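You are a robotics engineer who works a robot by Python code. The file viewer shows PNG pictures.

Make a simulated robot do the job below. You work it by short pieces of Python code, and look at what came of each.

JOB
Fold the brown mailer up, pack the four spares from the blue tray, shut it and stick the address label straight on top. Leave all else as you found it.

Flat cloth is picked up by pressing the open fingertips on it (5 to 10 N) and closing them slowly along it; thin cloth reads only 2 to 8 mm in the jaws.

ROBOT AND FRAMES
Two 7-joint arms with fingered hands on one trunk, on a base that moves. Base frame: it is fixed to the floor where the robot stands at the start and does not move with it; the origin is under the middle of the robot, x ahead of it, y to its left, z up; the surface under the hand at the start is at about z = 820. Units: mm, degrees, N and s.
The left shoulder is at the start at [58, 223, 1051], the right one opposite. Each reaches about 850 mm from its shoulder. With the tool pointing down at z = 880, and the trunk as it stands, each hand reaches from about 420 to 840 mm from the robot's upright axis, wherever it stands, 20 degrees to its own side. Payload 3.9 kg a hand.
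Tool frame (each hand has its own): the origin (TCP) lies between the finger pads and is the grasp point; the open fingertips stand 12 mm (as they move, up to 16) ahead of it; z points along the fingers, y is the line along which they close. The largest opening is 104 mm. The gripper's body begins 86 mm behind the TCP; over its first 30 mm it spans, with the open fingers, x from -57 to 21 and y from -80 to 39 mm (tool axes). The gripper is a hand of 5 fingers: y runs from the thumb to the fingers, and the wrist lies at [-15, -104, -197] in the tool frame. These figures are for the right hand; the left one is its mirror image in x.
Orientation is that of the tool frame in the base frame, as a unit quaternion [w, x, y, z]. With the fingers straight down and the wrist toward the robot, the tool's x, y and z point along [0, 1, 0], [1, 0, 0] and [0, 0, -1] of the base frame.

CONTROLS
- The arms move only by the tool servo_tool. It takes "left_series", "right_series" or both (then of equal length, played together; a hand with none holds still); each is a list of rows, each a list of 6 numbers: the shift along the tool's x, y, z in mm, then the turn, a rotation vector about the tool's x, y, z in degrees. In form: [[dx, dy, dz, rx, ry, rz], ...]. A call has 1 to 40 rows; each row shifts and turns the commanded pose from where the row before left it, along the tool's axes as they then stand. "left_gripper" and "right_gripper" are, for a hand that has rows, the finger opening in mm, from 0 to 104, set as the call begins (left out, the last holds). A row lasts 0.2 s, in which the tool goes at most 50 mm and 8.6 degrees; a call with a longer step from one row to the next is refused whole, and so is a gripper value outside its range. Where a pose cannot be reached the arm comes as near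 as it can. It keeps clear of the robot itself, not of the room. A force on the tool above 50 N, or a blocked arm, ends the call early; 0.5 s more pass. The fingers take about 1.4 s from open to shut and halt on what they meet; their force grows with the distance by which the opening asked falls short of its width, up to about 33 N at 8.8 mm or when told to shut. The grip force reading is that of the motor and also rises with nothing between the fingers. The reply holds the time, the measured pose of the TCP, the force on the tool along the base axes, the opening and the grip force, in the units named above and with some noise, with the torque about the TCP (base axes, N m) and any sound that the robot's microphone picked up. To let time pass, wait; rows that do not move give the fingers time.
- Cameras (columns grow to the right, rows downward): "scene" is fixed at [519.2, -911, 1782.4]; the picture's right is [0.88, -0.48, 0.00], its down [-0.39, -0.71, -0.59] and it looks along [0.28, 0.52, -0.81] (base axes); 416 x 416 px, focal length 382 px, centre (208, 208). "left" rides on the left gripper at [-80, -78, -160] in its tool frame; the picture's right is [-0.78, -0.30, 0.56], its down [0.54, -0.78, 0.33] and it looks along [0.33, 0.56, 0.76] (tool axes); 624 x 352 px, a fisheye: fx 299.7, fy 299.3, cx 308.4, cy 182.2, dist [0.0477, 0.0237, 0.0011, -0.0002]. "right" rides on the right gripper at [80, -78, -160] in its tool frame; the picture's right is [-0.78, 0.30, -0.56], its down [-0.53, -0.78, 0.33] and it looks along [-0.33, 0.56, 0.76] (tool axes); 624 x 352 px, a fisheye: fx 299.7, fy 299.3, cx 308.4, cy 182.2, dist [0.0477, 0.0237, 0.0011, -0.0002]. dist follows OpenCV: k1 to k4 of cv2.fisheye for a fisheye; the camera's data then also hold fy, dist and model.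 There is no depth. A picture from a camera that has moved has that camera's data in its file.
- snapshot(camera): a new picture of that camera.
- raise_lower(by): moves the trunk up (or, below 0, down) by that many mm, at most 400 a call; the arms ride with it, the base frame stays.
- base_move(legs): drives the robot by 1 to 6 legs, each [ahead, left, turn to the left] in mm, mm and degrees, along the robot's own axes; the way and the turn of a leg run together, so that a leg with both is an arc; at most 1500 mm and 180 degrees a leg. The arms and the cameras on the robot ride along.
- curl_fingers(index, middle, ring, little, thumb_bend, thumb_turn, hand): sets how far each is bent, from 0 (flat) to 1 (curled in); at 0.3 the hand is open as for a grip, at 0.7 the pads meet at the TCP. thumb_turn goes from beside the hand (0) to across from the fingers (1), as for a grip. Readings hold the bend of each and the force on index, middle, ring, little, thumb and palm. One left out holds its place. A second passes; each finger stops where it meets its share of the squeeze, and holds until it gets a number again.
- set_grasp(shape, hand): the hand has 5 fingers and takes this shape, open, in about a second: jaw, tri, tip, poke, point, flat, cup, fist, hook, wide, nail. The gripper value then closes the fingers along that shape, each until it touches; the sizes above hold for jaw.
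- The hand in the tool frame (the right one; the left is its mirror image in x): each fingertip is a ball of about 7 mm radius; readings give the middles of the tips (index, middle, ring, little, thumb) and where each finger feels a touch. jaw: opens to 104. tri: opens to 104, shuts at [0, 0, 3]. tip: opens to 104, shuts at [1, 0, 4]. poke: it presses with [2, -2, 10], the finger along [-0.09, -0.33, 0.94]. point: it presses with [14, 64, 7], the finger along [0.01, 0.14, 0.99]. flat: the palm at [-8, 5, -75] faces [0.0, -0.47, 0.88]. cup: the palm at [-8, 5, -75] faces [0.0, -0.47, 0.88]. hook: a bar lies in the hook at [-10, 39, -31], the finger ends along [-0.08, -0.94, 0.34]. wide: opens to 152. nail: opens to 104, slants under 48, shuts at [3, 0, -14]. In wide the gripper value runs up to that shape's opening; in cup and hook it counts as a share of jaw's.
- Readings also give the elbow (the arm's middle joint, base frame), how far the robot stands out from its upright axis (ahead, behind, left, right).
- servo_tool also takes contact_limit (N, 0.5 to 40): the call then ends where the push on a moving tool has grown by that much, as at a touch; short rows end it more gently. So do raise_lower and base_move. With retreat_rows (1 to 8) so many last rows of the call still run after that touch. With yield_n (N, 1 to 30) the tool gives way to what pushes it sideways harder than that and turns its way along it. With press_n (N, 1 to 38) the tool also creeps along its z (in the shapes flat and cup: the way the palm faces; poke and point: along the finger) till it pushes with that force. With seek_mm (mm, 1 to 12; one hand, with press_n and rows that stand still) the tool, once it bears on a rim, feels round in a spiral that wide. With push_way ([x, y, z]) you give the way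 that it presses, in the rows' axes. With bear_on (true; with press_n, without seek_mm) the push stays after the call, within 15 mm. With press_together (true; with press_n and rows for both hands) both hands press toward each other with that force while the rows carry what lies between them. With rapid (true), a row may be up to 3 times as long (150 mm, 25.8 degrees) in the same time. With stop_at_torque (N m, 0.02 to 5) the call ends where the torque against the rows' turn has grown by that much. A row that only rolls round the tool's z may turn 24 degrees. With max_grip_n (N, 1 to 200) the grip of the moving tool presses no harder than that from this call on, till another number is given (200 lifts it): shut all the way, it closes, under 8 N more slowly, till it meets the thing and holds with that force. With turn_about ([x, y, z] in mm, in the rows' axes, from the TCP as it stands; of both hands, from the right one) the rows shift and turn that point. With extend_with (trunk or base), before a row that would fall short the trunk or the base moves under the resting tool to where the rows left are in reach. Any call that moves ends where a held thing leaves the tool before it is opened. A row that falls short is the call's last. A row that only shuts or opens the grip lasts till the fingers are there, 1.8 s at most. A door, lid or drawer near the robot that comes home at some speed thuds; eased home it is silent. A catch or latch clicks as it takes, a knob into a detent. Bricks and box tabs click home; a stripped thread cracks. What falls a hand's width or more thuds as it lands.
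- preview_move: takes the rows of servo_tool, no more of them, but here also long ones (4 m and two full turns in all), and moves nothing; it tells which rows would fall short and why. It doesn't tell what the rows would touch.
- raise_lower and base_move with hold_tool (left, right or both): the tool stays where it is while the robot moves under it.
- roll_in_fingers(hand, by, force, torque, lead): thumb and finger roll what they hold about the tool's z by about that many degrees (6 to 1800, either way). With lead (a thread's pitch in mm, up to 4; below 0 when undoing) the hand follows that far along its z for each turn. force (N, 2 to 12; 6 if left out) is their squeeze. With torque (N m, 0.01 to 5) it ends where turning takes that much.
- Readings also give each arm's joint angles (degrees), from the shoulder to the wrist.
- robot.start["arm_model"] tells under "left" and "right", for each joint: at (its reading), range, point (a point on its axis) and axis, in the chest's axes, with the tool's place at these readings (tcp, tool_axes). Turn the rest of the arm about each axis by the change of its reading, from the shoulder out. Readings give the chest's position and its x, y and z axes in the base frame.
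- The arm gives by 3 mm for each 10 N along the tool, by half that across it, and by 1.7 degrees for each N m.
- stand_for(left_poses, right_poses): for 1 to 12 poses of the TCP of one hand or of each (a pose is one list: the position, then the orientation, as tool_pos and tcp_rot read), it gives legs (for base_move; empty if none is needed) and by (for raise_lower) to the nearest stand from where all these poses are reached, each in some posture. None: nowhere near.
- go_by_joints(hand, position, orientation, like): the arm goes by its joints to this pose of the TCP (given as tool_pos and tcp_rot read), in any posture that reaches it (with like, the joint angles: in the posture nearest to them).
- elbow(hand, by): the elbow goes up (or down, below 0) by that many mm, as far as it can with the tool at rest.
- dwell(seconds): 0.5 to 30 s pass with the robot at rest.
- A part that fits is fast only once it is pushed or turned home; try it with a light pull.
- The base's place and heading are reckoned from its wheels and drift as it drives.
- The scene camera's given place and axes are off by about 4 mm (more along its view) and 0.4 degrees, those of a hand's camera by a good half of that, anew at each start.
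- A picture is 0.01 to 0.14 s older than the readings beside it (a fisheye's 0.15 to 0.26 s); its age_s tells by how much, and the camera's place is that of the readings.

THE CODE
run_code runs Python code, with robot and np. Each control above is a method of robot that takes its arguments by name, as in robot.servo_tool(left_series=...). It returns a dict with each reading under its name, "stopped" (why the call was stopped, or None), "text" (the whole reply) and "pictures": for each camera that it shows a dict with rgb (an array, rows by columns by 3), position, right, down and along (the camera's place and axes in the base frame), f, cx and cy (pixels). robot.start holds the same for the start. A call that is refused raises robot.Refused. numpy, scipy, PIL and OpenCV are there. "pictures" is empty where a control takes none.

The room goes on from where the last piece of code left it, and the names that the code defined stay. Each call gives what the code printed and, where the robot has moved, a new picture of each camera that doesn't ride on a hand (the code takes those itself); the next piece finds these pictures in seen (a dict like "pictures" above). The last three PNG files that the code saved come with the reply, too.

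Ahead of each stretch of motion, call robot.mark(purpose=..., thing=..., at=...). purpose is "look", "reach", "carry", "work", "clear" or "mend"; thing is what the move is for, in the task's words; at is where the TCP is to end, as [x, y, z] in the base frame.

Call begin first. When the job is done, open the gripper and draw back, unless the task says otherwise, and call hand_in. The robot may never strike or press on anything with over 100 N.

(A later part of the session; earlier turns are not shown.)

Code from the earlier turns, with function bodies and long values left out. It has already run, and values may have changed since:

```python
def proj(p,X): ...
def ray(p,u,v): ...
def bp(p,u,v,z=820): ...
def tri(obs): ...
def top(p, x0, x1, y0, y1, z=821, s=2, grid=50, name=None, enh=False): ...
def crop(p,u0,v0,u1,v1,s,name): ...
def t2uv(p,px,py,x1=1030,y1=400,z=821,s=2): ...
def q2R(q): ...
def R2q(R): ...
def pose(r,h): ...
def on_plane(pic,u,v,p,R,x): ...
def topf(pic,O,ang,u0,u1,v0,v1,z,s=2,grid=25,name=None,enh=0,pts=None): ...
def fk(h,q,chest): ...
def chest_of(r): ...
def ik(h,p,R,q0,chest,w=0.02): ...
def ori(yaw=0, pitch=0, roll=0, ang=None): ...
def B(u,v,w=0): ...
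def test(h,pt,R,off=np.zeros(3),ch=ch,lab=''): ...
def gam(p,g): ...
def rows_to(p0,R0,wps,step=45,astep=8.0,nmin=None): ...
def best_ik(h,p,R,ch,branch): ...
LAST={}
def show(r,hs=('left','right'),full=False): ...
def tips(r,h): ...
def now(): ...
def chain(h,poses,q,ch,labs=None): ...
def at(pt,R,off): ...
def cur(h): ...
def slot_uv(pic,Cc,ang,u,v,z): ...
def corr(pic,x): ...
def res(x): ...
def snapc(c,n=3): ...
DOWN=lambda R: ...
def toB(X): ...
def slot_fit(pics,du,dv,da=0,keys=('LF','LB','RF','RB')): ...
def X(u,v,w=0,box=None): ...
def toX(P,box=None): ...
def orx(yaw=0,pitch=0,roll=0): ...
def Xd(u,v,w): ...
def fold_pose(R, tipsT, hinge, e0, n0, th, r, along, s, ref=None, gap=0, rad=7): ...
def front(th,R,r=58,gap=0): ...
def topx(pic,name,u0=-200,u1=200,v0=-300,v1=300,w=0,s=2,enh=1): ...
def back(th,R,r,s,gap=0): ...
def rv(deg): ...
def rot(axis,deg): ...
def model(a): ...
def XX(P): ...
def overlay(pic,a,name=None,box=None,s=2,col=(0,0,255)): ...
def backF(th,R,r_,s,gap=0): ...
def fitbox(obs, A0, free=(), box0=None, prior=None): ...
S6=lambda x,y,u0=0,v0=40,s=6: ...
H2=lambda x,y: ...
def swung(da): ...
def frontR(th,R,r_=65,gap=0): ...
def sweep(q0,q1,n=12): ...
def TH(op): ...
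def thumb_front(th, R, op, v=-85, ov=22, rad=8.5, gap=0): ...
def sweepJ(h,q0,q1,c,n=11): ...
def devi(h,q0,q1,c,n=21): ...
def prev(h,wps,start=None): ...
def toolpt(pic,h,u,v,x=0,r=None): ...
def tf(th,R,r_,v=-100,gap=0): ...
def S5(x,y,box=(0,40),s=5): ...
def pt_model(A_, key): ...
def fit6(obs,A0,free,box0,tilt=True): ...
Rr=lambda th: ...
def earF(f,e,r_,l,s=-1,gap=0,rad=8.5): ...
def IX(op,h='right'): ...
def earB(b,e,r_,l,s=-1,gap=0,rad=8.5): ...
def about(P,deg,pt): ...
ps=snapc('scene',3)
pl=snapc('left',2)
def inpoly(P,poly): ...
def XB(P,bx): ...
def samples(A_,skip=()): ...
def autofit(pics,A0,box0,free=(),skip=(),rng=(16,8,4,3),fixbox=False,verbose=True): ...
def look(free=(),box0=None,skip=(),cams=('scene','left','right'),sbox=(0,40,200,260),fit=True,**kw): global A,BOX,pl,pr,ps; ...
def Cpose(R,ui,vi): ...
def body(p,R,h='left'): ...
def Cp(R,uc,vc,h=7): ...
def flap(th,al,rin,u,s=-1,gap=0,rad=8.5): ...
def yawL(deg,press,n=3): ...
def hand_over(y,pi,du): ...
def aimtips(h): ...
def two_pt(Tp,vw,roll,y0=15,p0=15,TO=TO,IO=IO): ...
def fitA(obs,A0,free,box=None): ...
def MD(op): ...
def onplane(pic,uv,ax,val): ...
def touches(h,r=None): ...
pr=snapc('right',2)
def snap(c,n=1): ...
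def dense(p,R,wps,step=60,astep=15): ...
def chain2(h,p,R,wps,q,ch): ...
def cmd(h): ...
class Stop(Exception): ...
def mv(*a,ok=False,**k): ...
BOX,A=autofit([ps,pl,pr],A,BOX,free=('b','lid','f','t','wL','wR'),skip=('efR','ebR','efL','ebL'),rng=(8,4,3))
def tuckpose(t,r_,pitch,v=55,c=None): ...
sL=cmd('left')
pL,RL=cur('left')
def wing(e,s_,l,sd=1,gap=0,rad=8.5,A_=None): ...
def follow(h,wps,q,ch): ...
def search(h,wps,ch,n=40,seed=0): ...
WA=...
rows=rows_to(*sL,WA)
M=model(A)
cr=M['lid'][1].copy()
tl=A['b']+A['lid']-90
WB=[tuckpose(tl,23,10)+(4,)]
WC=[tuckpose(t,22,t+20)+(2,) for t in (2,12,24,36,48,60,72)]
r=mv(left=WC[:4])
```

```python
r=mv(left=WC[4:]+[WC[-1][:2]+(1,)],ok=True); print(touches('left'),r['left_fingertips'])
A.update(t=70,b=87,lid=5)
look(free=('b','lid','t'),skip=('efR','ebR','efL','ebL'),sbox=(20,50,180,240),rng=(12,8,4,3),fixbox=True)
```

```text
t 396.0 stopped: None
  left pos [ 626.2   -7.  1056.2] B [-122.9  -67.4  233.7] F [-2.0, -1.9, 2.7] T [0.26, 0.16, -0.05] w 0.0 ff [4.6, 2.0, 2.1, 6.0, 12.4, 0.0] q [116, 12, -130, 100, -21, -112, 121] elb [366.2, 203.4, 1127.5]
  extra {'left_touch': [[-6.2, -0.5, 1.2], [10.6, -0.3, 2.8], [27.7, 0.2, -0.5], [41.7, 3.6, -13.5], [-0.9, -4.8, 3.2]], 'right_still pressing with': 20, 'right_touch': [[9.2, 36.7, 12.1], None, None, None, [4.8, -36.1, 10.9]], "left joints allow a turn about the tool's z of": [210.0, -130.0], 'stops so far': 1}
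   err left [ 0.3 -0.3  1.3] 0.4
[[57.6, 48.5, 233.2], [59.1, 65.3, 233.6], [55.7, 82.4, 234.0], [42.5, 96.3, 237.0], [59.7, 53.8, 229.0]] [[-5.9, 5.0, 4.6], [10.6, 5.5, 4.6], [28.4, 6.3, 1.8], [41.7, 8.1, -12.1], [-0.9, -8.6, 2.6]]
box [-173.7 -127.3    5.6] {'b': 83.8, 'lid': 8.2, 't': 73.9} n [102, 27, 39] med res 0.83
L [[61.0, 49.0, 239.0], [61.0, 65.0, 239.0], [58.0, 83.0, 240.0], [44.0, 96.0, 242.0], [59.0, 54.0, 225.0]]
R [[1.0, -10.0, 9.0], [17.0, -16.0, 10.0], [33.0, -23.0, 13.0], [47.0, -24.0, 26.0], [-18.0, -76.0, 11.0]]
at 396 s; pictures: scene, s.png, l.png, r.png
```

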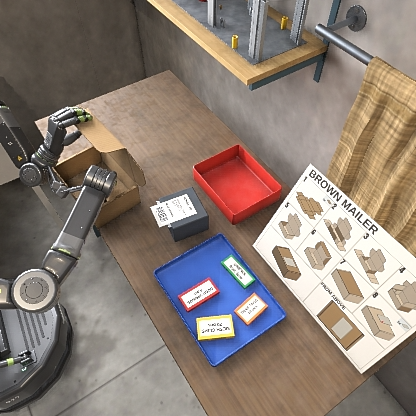

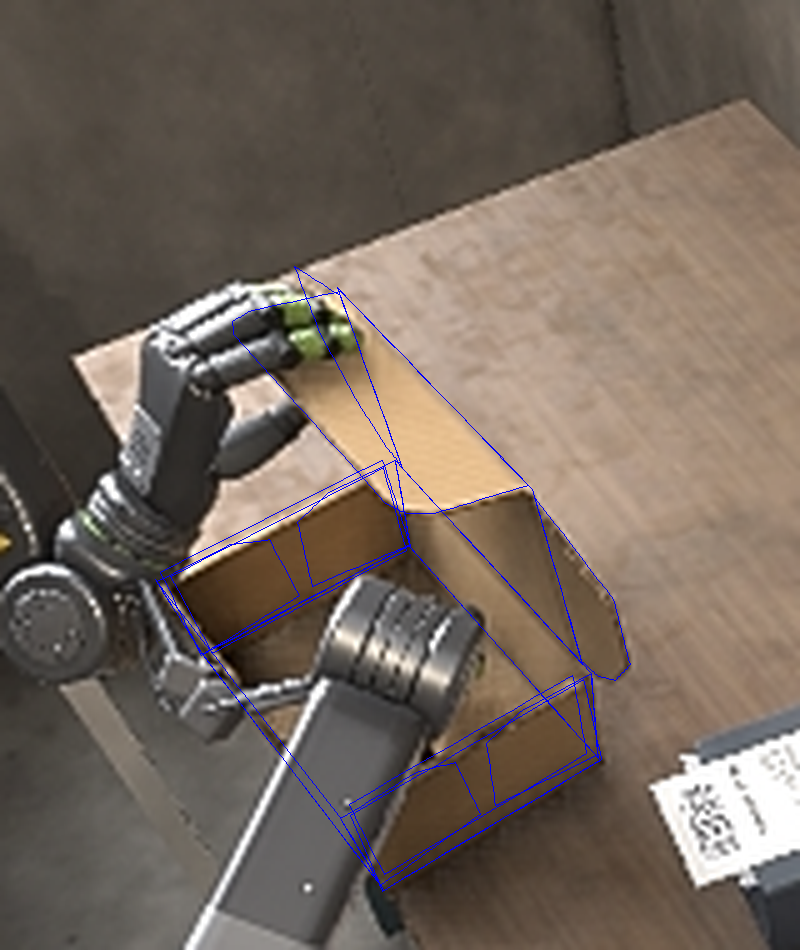

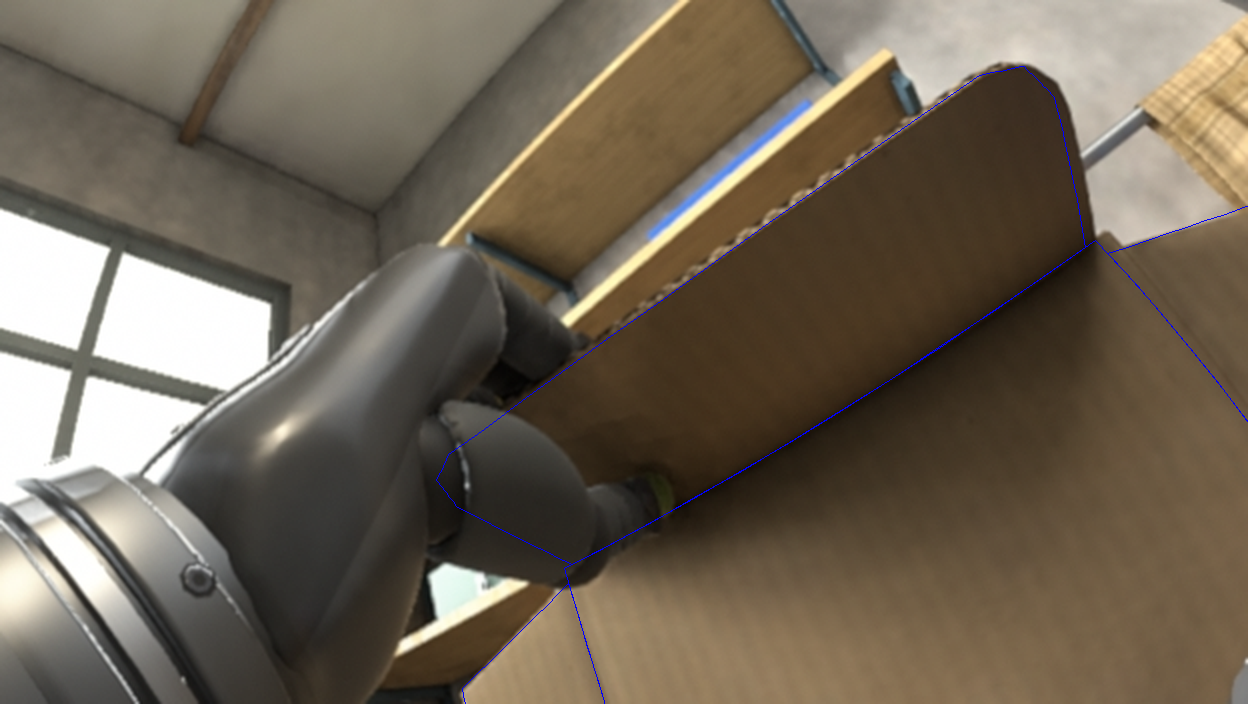

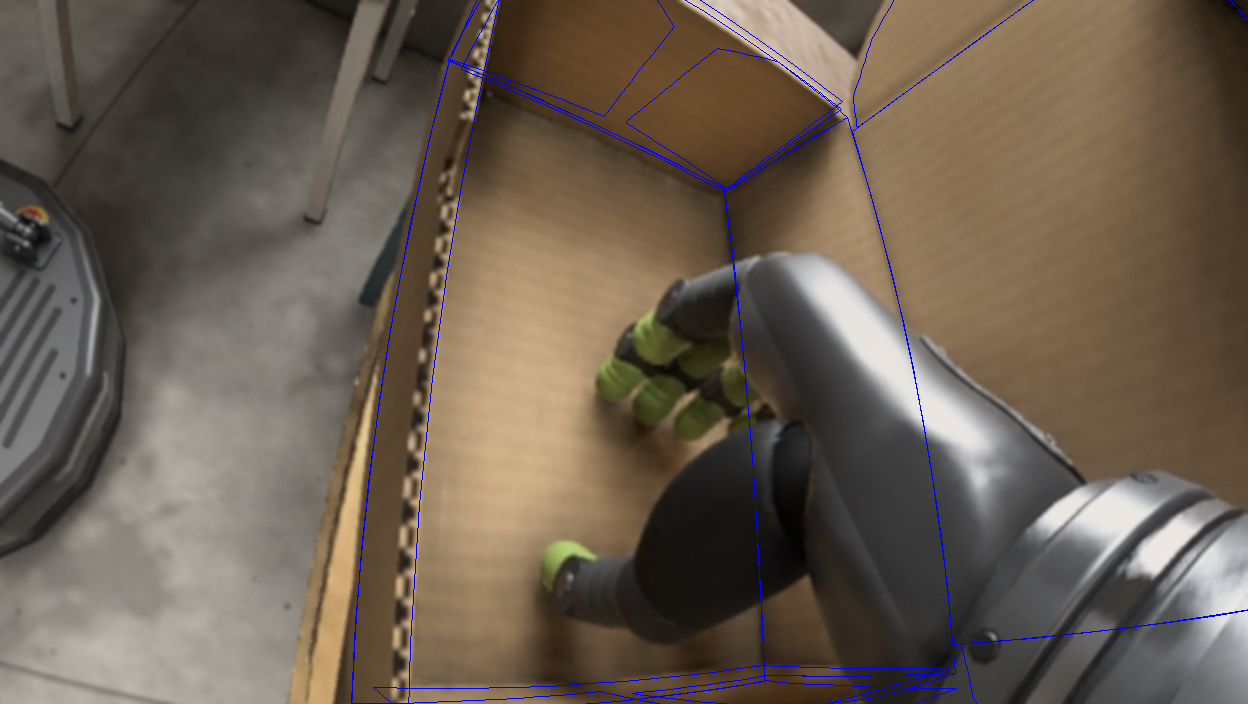

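```python
BOX=(-173.9,-128.5,5.7); A.update(b=86.5,lid=5,t=36)
I38=IX(38,'left')
def wg(e,phi,b,s_,l,hd,pt,sd=1,gap=0,rad=8.5,h='left'):
    return at(XX(wing(e,s_,l,sd,gap,rad,dict(b=b,lid=91.5-b+phi))),orx(hd,pt),IX(38,h))
WL=[tuckpose(72,22,92)+(1,),tuckpose(55,27,72)+(2,),tuckpose(40,32,52,v=62)+(2,),tuckpose(36,34,46,v=135)+(2,),at(X(94,170,222),orx(-8,20),I38)+(2,),wg(0,0,86.5,70,59,-12,4,gap=7)+(3,)]
WW=[wg(e,phi,b,70,l,hd,pt)+(n,) for e,phi,b,l,hd,pt,n in ((0,0,86.5,59,-12,4,1),(6,4,88.5,59,-12,4,2),(12,8,90,58.5,-13,4,2),(21,10,90,57.5,-15,5,2),(33,8,90,56.5,-18,7,2),(46,5,90,56,-22,10,1),(61,2,89,56,-26,14,1),(80,0,88,56,-31,20,2),(100,-1,87,56,-35,28,2))]
for w in WW: print(toX(w[0]+w[1]@I38).round())
prev('left',WL+WW)
robot.mark(purpose='reach',thing='left wing of the lid',at=WL[-1][0].round().tolist())
r=mv(left=WL,left_gripper=38,max_grip_n=200); print(touches('left'))
look(free=('b','lid','t'),skip=('efR','ebR','efL','ebL'),sbox=(20,50,180,240),rng=(12,8,4,3),fixbox=True)
```

```text
[ 88. 166. 146.]
[ 75. 167. 146.]
[ 62. 166. 144.]
[ 51. 164. 142.]
[ 42. 159. 141.]
[ 35. 152. 141.]
[ 29. 142. 143.]
[ 24. 125. 144.]
[ 24. 106. 145.]
every row is in reach
left fingertips at the last pose, as now bent (base frame): [[568.0, 43.0, 954.0], [575.0, 58.0, 954.0], [581.0, 75.0, 957.0], [583.0, 89.0, 970.0], [558.0, 53.0, 949.0]]
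t 400.2 stopped: None
  left pos [619.4 115.7 967.6] B [-118.8   55.4  145.1] F [-0.2, 0.0, 1.0] T [-0.03, -0.03, -0.01] w 38.6 ff [0.0, 0.0, 0.1, 0.1, 0.0, 0.0] q [117, 42, -97, 94, 70, -68, 56] elb [296.7, 358.3, 1127.5]
  extra {'right_still pressing with': 20, 'right_touch': [[10.6, 36.6, 12.3], None, None, None, [3.4, -36.4, 11.5]], "left joints allow a turn about the tool's z of": [120.0, -120.0], 'stops so far': 1}
   err left [ 2.   1.1 -3.1] 0.9
[]
box [-173.9 -128.5    5.7] {'b': 86.0, 'lid': 6.4, 't': 37.3} n [119, 40, 36] med res 1.05
L [[98.0, 166.0, 143.0], [101.0, 182.0, 143.0], [104.0, 198.0, 147.0], [109.0, 215.0, 160.0], [47.0, 183.0, 140.0]]
R [[1.0, -11.0, 9.0], [18.0, -15.0, 10.0], [34.0, -21.0, 13.0], [47.0, -23.0, 26.0], [-17.0, -74.0, 11.0]]
at 400 s; pictures: scene, s.png, l.png, r.png
```

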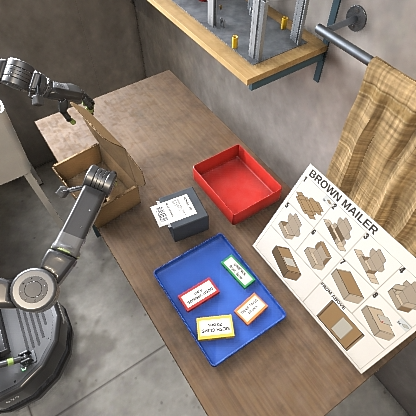

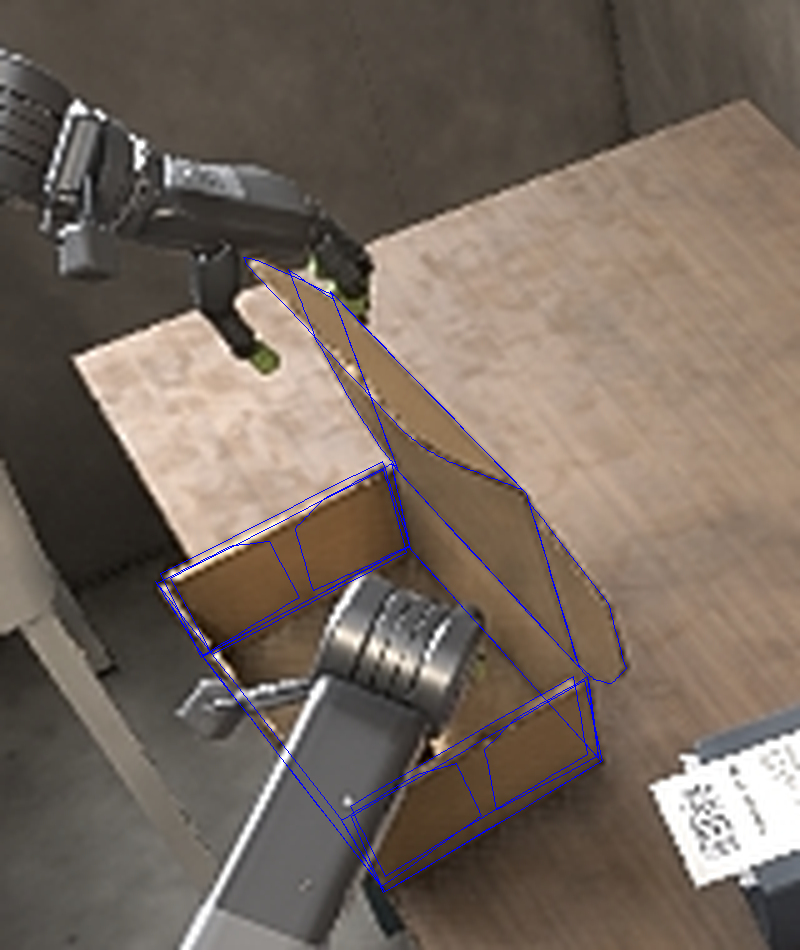

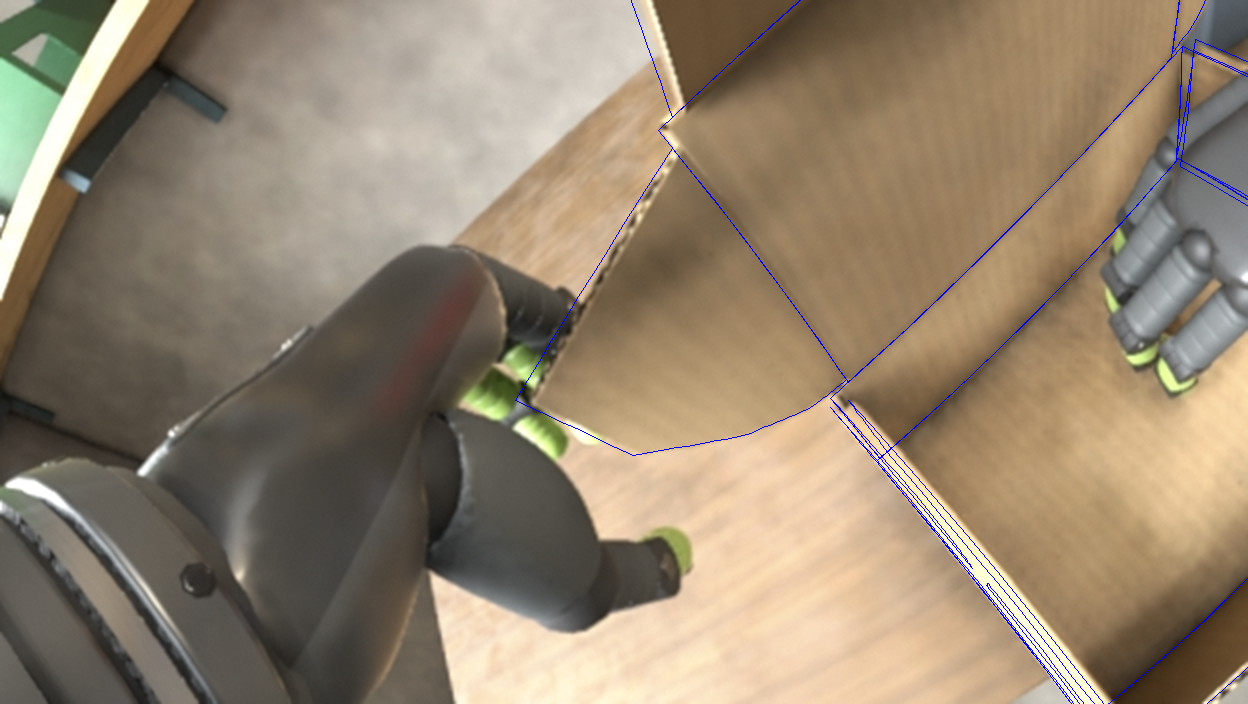

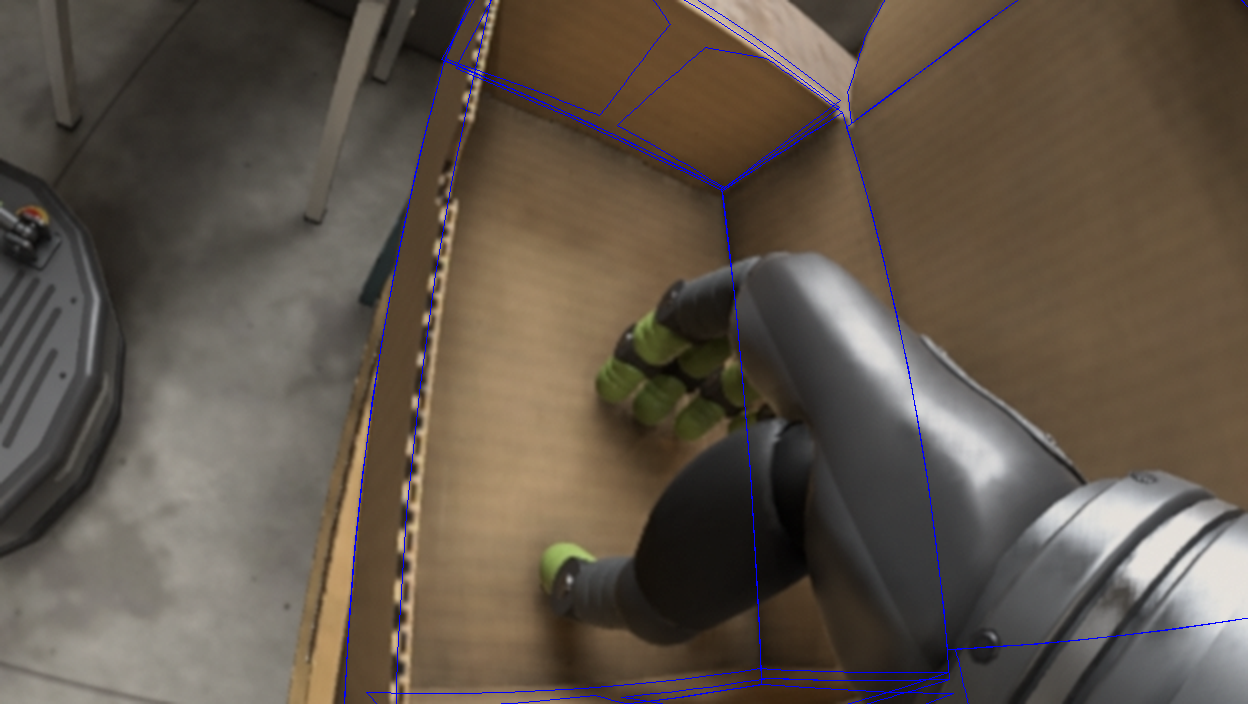

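```python
robot.mark(purpose='work',thing='left wing of the lid (crease it)',at=WW[-1][0].round().tolist())
r=mv(left=WW[:5]); print(touches('left'))
A.update(b=90,lid=9,wL=33)
look(free=('b','lid','wL'),skip=('efR','ebR','efL','ebL'),sbox=(20,50,180,240),rng=(16,8,4,3),fixbox=True)
```

```text
t 402.3 stopped: None
  left pos [565.6 101.1 963.2] B [-173.7   45.7  140.7] F [2.3, 1.6, -1.7] T [-0.02, 0.05, 0.07] w 38.7 ff [2.6, 0.0, 0.1, 0.0, 0.0, 0.1] q [118, 48, -97, 108, 67, -68, 60] elb [271.2, 382.6, 1126.2]
  extra {'left_touch': [[-8.1, 20.7, 5.2], None, None, None, None], 'right_still pressing with': 20, 'right_touch': [[10.6, 36.1, 11.7], None, None, None, [4.1, -36.2, 11.1]], "left joints allow a turn about the tool's z of": [190.0, -150.0], 'stops so far': 1}
   err left [-1.5  0.6 -1. ] 0.2
[[35.1, 159.1, 138.0], None, None, None, None]
box [-173.9 -128.5    7. ] {'b': 134.9, 'lid': -56.5, 'wL': -2.7} n [90, 40, 25] med res 0.9
L [[44.0, 159.0, 139.0], [50.0, 173.0, 140.0], [55.0, 189.0, 144.0], [61.0, 205.0, 157.0], [-3.0, 182.0, 134.0]]
R [[0.0, -11.0, 9.0], [18.0, -15.0, 10.0], [33.0, -22.0, 13.0], [47.0, -24.0, 26.0], [-19.0, -74.0, 11.0]]
at 402 s; pictures: scene, s.png, l.png, r.png
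```

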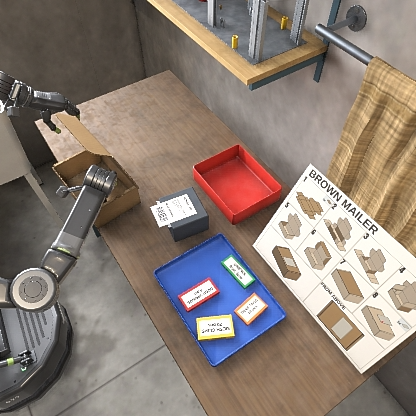

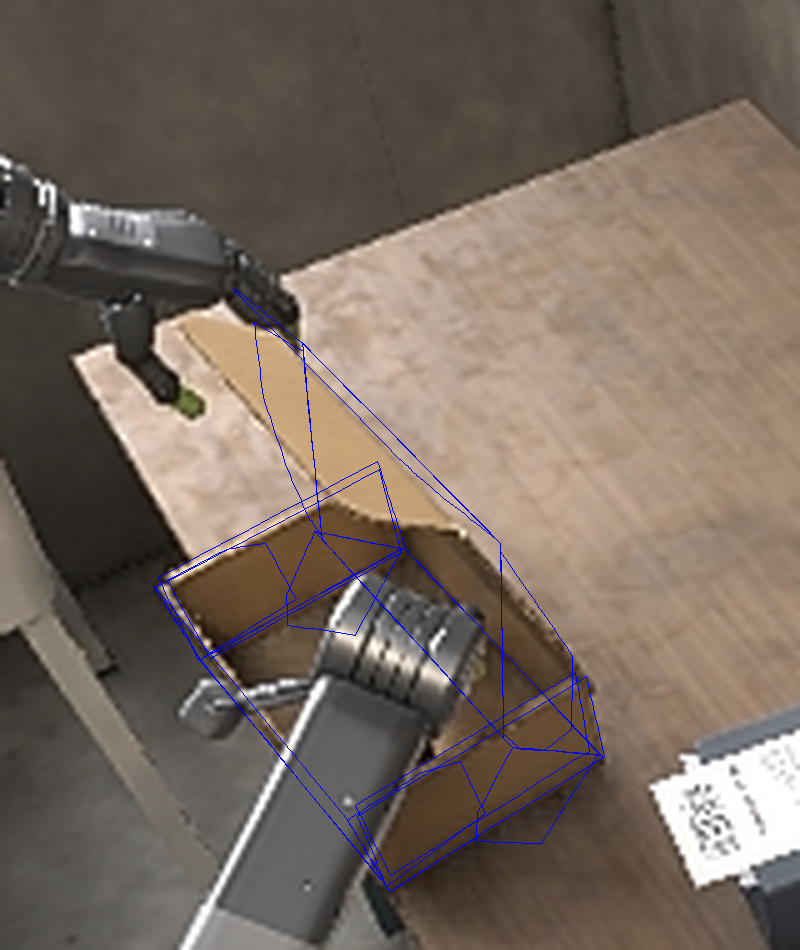

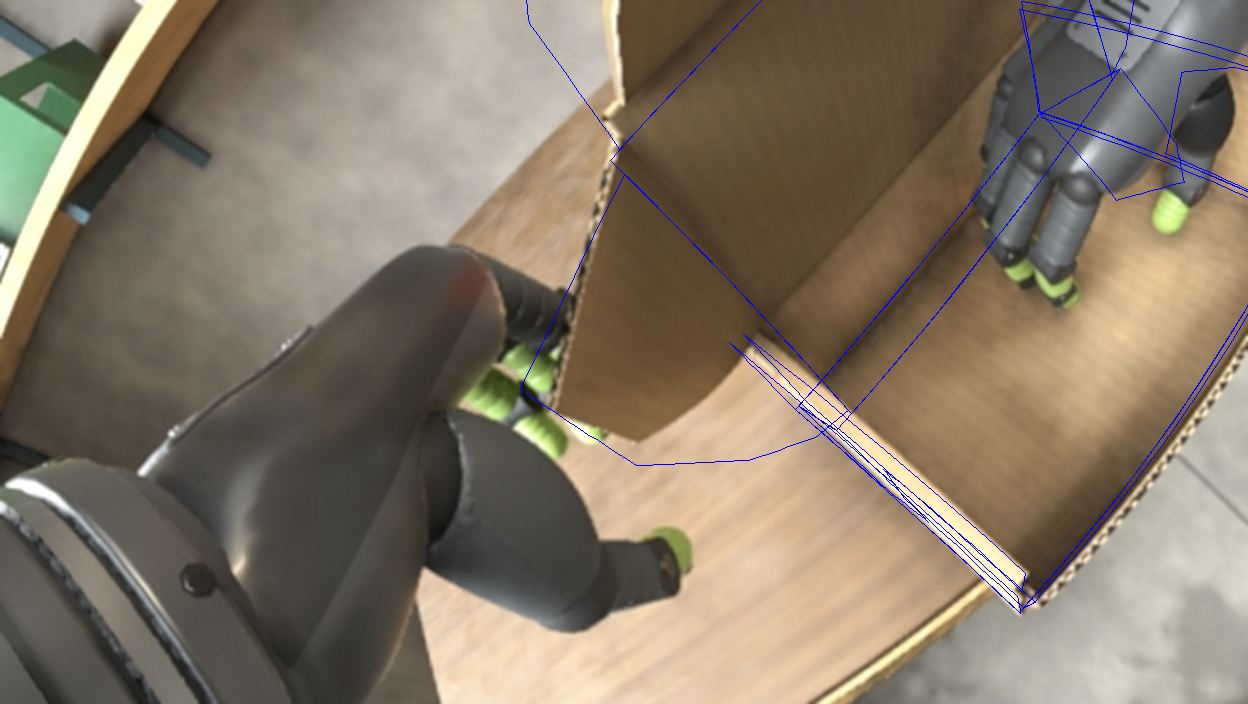

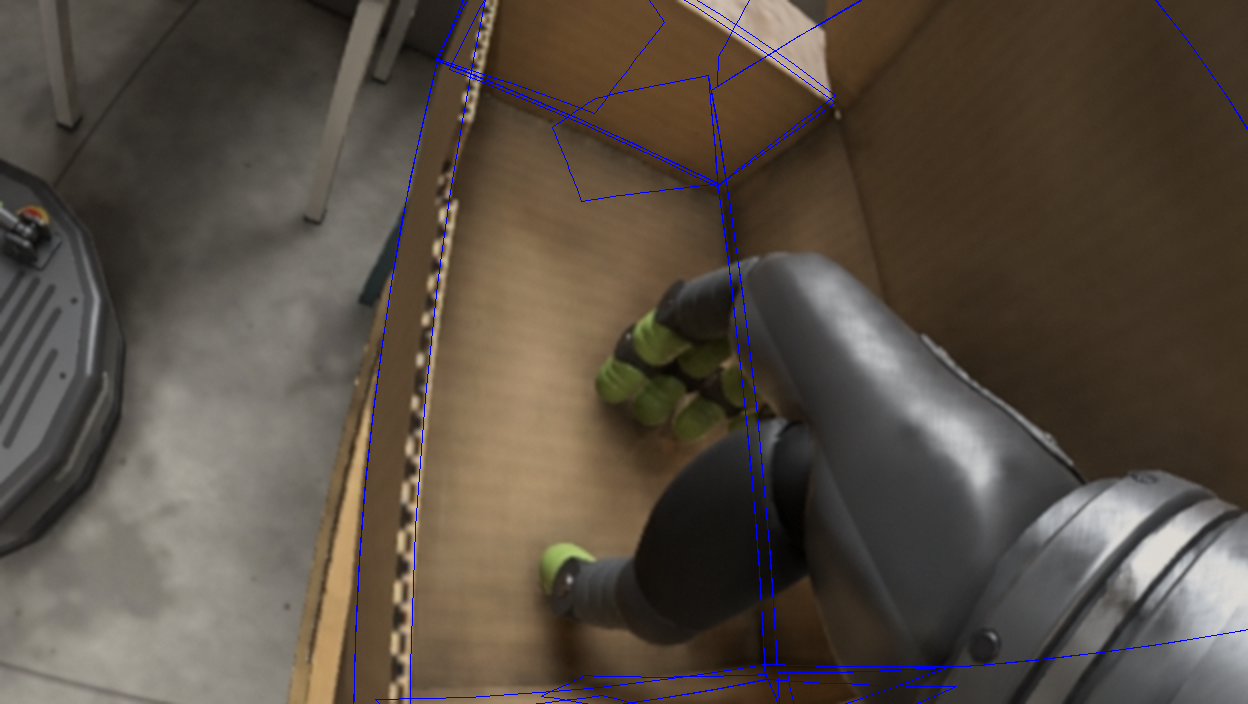

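```python
BOX=(-173.9,-128.5,5.7); A.update(b=90,lid=21,wL=15,t=37,wR=0)
_,A=autofit([ps,pl,pr],A,BOX,free=('lid','wL','t'),skip=('efR','ebR','efL','ebL'),rng=(12,8,4,3),fixbox=True)
overlay(ps,A,'s.png',(20,50,180,240),5); overlay(pl,A,'l.png',None,2); overlay(pr,A,'r.png',None,2)
print(model(A)['wL'].round())
```

```text
box [-173.9 -128.5    7. ] {'lid': 17.7, 'wL': 20.2, 't': 43.4} n [89, 63, 26] med res 0.91
[[ 76. 107.  80.]
 [ 69. 124.  81.]
 [ 55. 147.  97.]
 [ 34. 173. 133.]
 [ 17. 173. 186.]
 [ 33. 107. 214.]]
at 402 s; pictures: s.png, l.png, r.png
```

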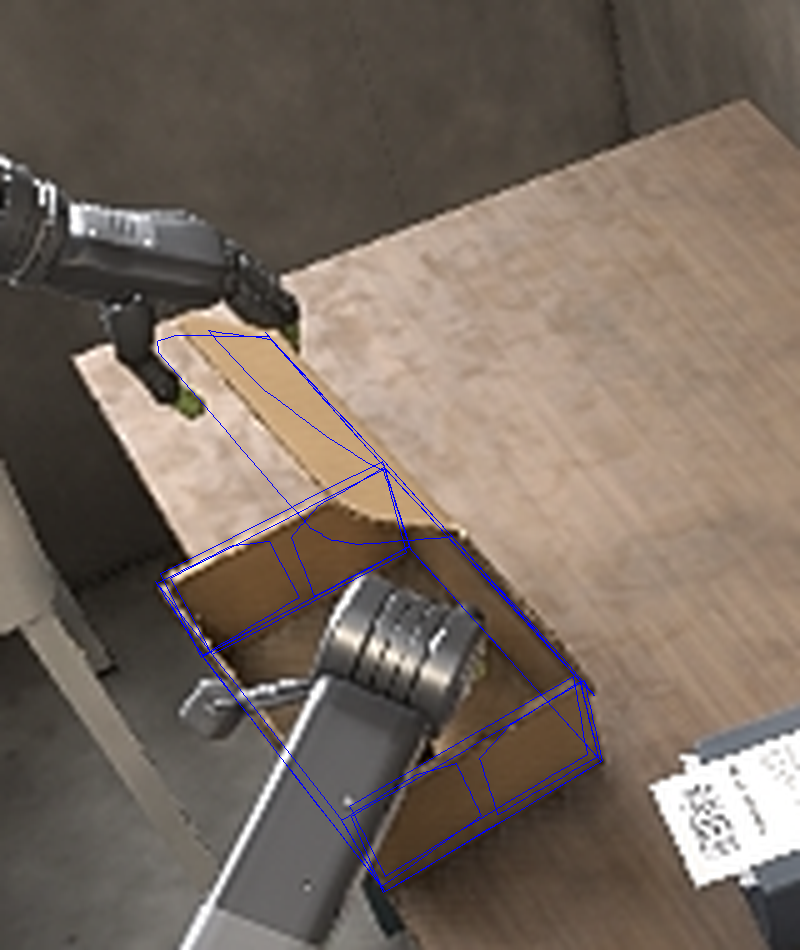

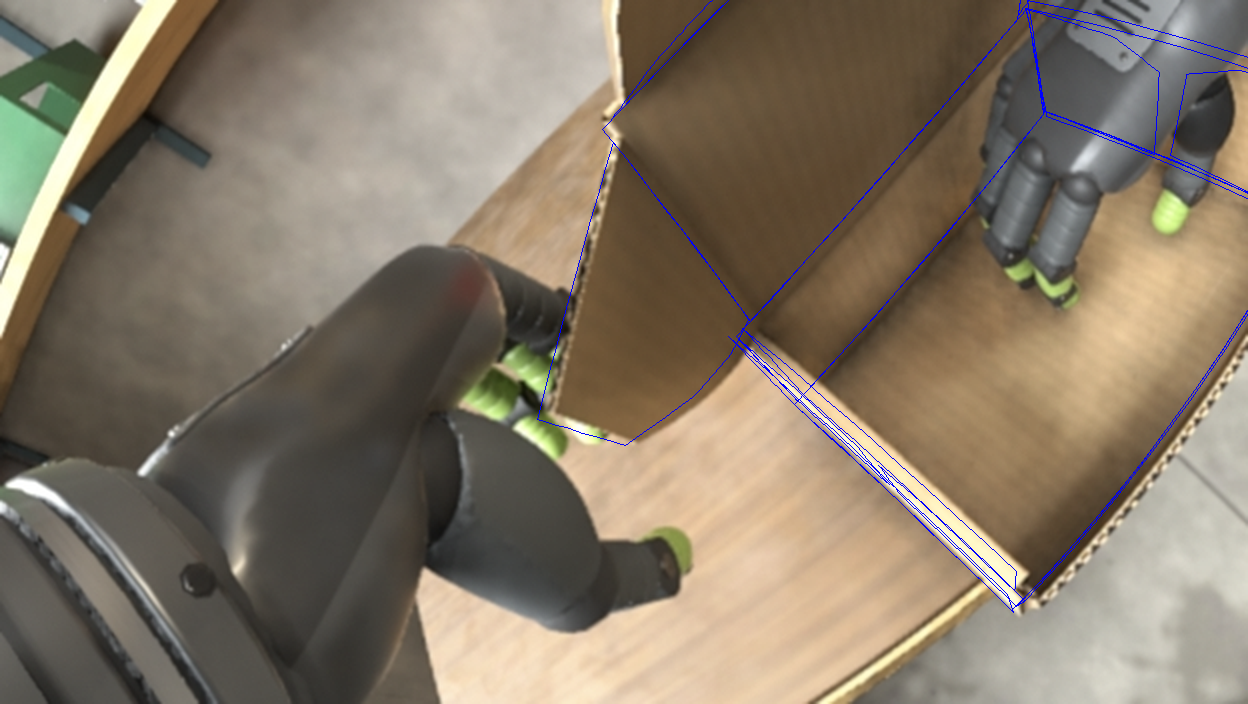

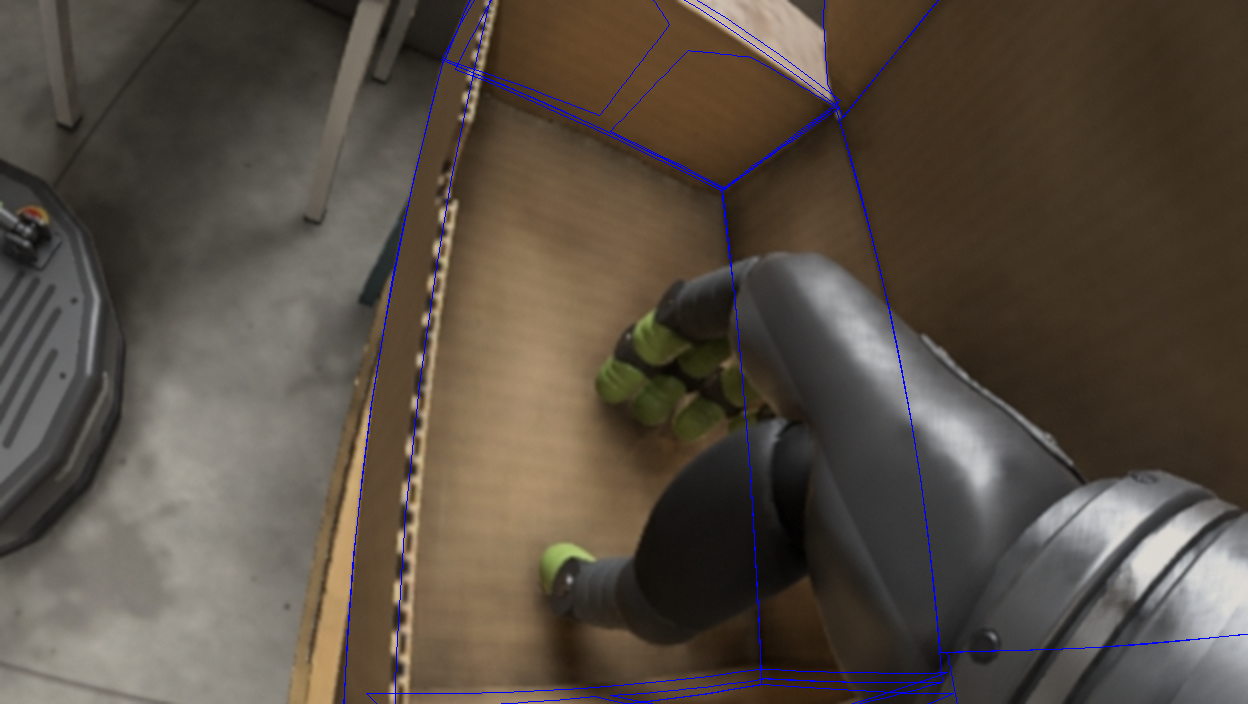

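```python
WW2=[at(X(*pt),orx(hd,pi),I38)+(n,) for pt,hd,pi,n in (((39,152,141),-21,9,2),((33,142,142),-25,13,2),((28,126,144),-30,19,2),((26,107,145),-35,28,2))]
r=mv(left=WW2); print(touches('left'))
A.update(b=88,lid=6,wL=100,t=37)
look(free=('lid','wL'),skip=('efR','ebR','efL','ebL'),sbox=(20,50,180,240),rng=(12,8,4,3),fixbox=True)
```

```text
t 404.5 stopped: None
  left pos [565.3  52.9 959.9] B [-178.3   -2.3  137.4] F [-0.7, 3.1, 0.1] T [-0.07, -0.01, 0.08] w 39.1 ff [2.9, 0.0, 0.0, 0.0, 0.0, 0.1] q [108, 54, -94, 119, 41, -47, 64] elb [259.6, 408.2, 1082.2]
  extra {'left_touch': [[-10.3, 40.5, -8.1], None, None, None, None], 'right_still pressing with': 20, 'right_touch': [[10.4, 35.4, 11.6], None, None, None, [3.9, -37.0, 11.0]], "left joints allow a turn about the tool's z of": [20.0, -120.0], 'stops so far': 1}
   err left [-0.7  0.1  1.1] 0.2
[[28.3, 99.3, 163.7], None, None, None, None]
box [-173.9 -128.5    5.7] {'lid': 4.4, 'wL': 96.1} n [94, 67, 24] med res 1.03
L [[25.0, 107.0, 146.0], [34.0, 119.0, 146.0], [43.0, 134.0, 150.0], [49.0, 151.0, 163.0], [-9.0, 139.0, 122.0]]
R [[1.0, -10.0, 8.0], [18.0, -15.0, 8.0], [34.0, -21.0, 11.0], [48.0, -23.0, 24.0], [-16.0, -74.0, 9.0]]
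at 405 s; pictures: scene, s.png, l.png, r.png
```

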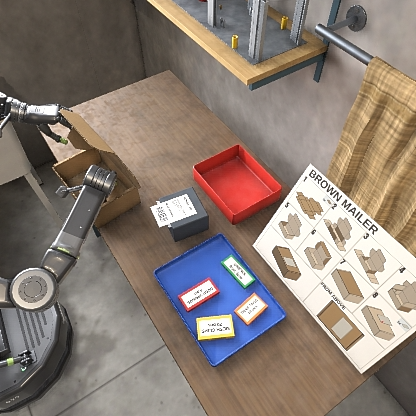

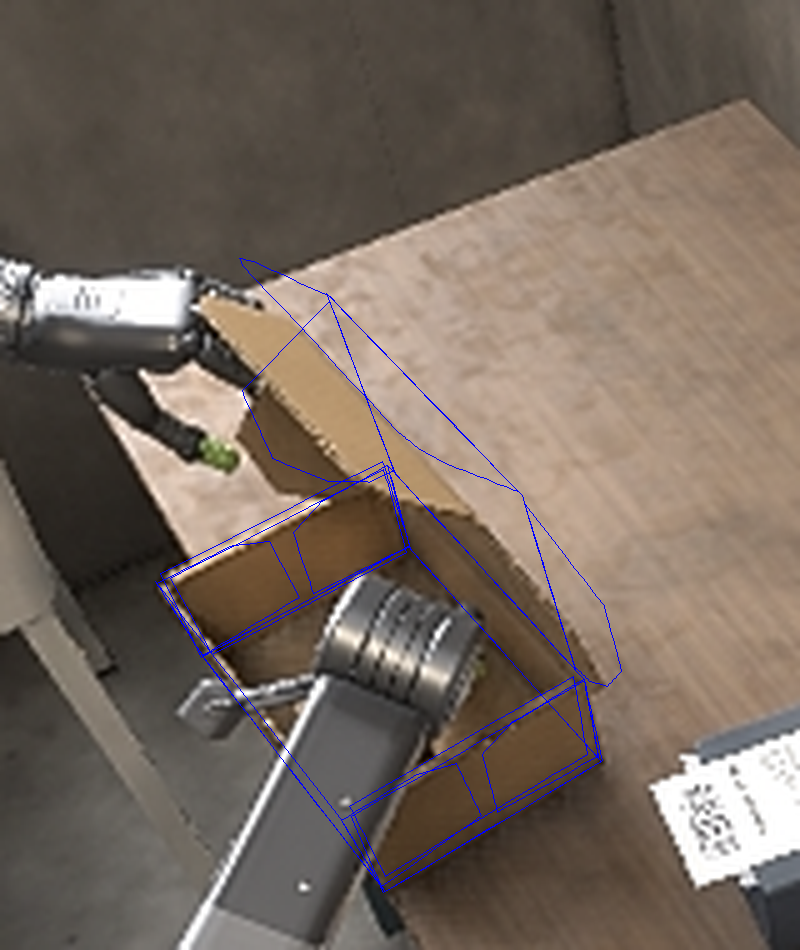

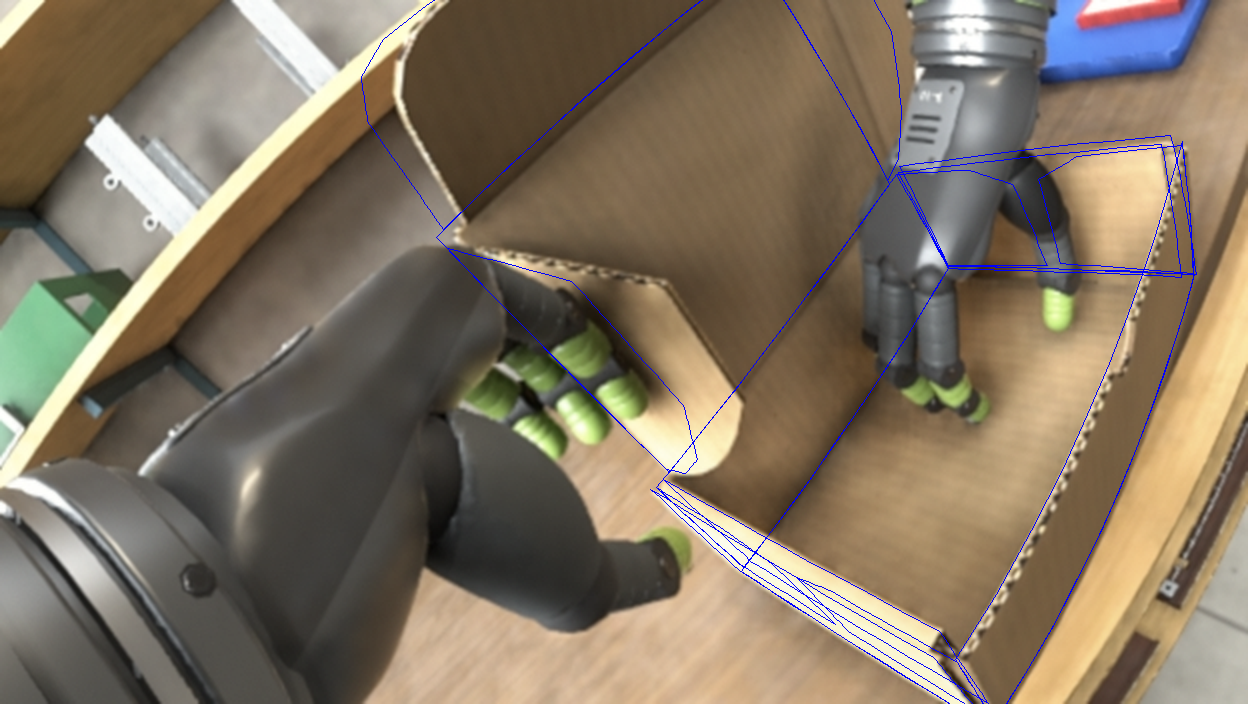

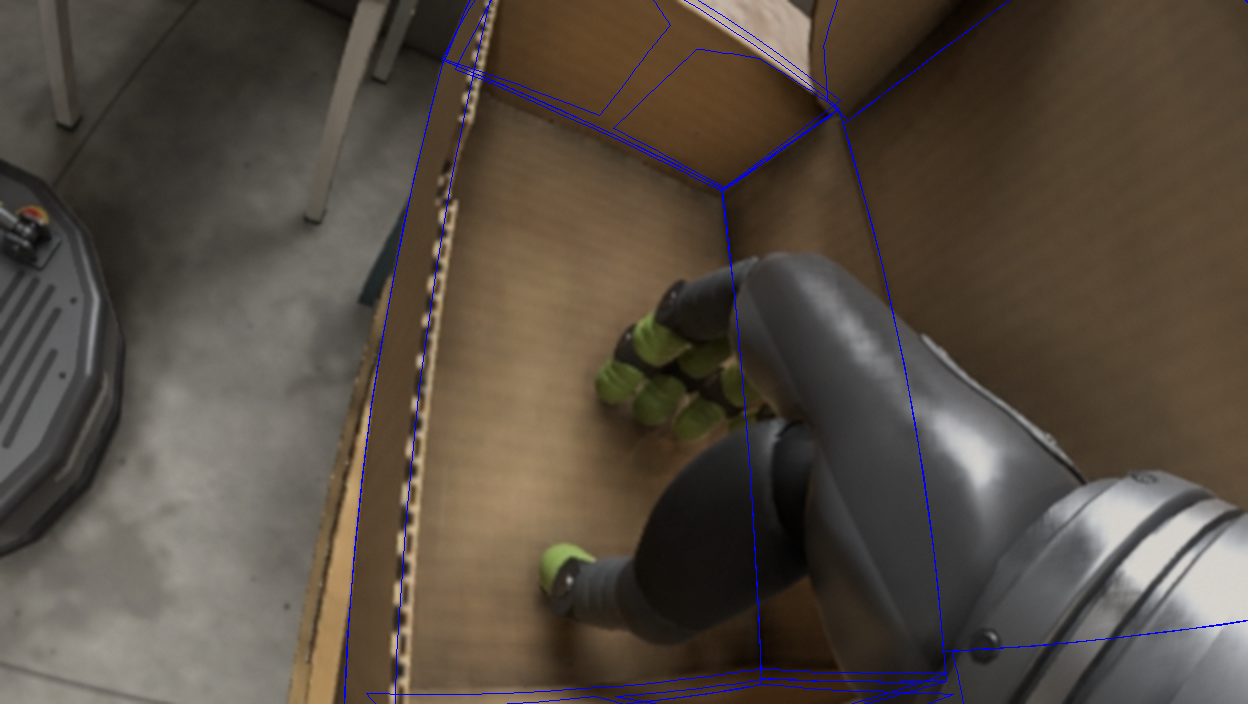

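```python
A.update(b=89,lid=14,wL=105,t=37)
_,A=autofit([ps,pl,pr],A,BOX,free=('lid','wL','t'),skip=('efR','ebR','efL','ebL'),rng=(10,6,4,3),fixbox=True)
overlay(ps,A,'s.png',(20,50,180,240),5); overlay(pl,A,'l.png',None,2)
WW3=[wg(e,phi,b,66,l,hd,pt,rad=rd)+(n,) for e,phi,b,l,hd,pt,rd,n in ((113,9,89,52,-34,36,10,2),(128,5,88,54,-30,44,10,2),(142,1,87,55,-23,51,11,2),(155,-3,86,56,-15,56,11,2))]
for w in WW3: print(toX(w[0]+w[1]@I38).round(),toX(w[0]+w[1]@np.array([-80,-78,-160])).round(),toX(w[0]+w[1]@TH(38)).round())
prev('left',WW3)
```

```text
box [-173.9 -128.5    5.7] {'lid': 12.8, 'wL': 106.8, 't': 34.4} n [114, 77, 27] med res 0.75
[ 15.  96. 131.] [-176.  135.  203.] [-18. 125. 102.]
[ 24.  82. 136.] [-177.  111.  181.] [ -8. 106. 100.]
[ 36.  70. 140.] [-171.   77.  162.] [  6.  89. 100.]
[ 50.  61. 142.] [-156.   39.  148.] [ 22.  74. 100.]
every row is in reach
left fingertips at the last pose, as now bent (base frame): [[619.0, -5.0, 965.0], [620.0, 11.0, 965.0], [619.0, 29.0, 968.0], [610.0, 45.0, 977.0], [589.0, 4.0, 921.0]]
at 405 s; pictures: scene, s.png, l.png
```

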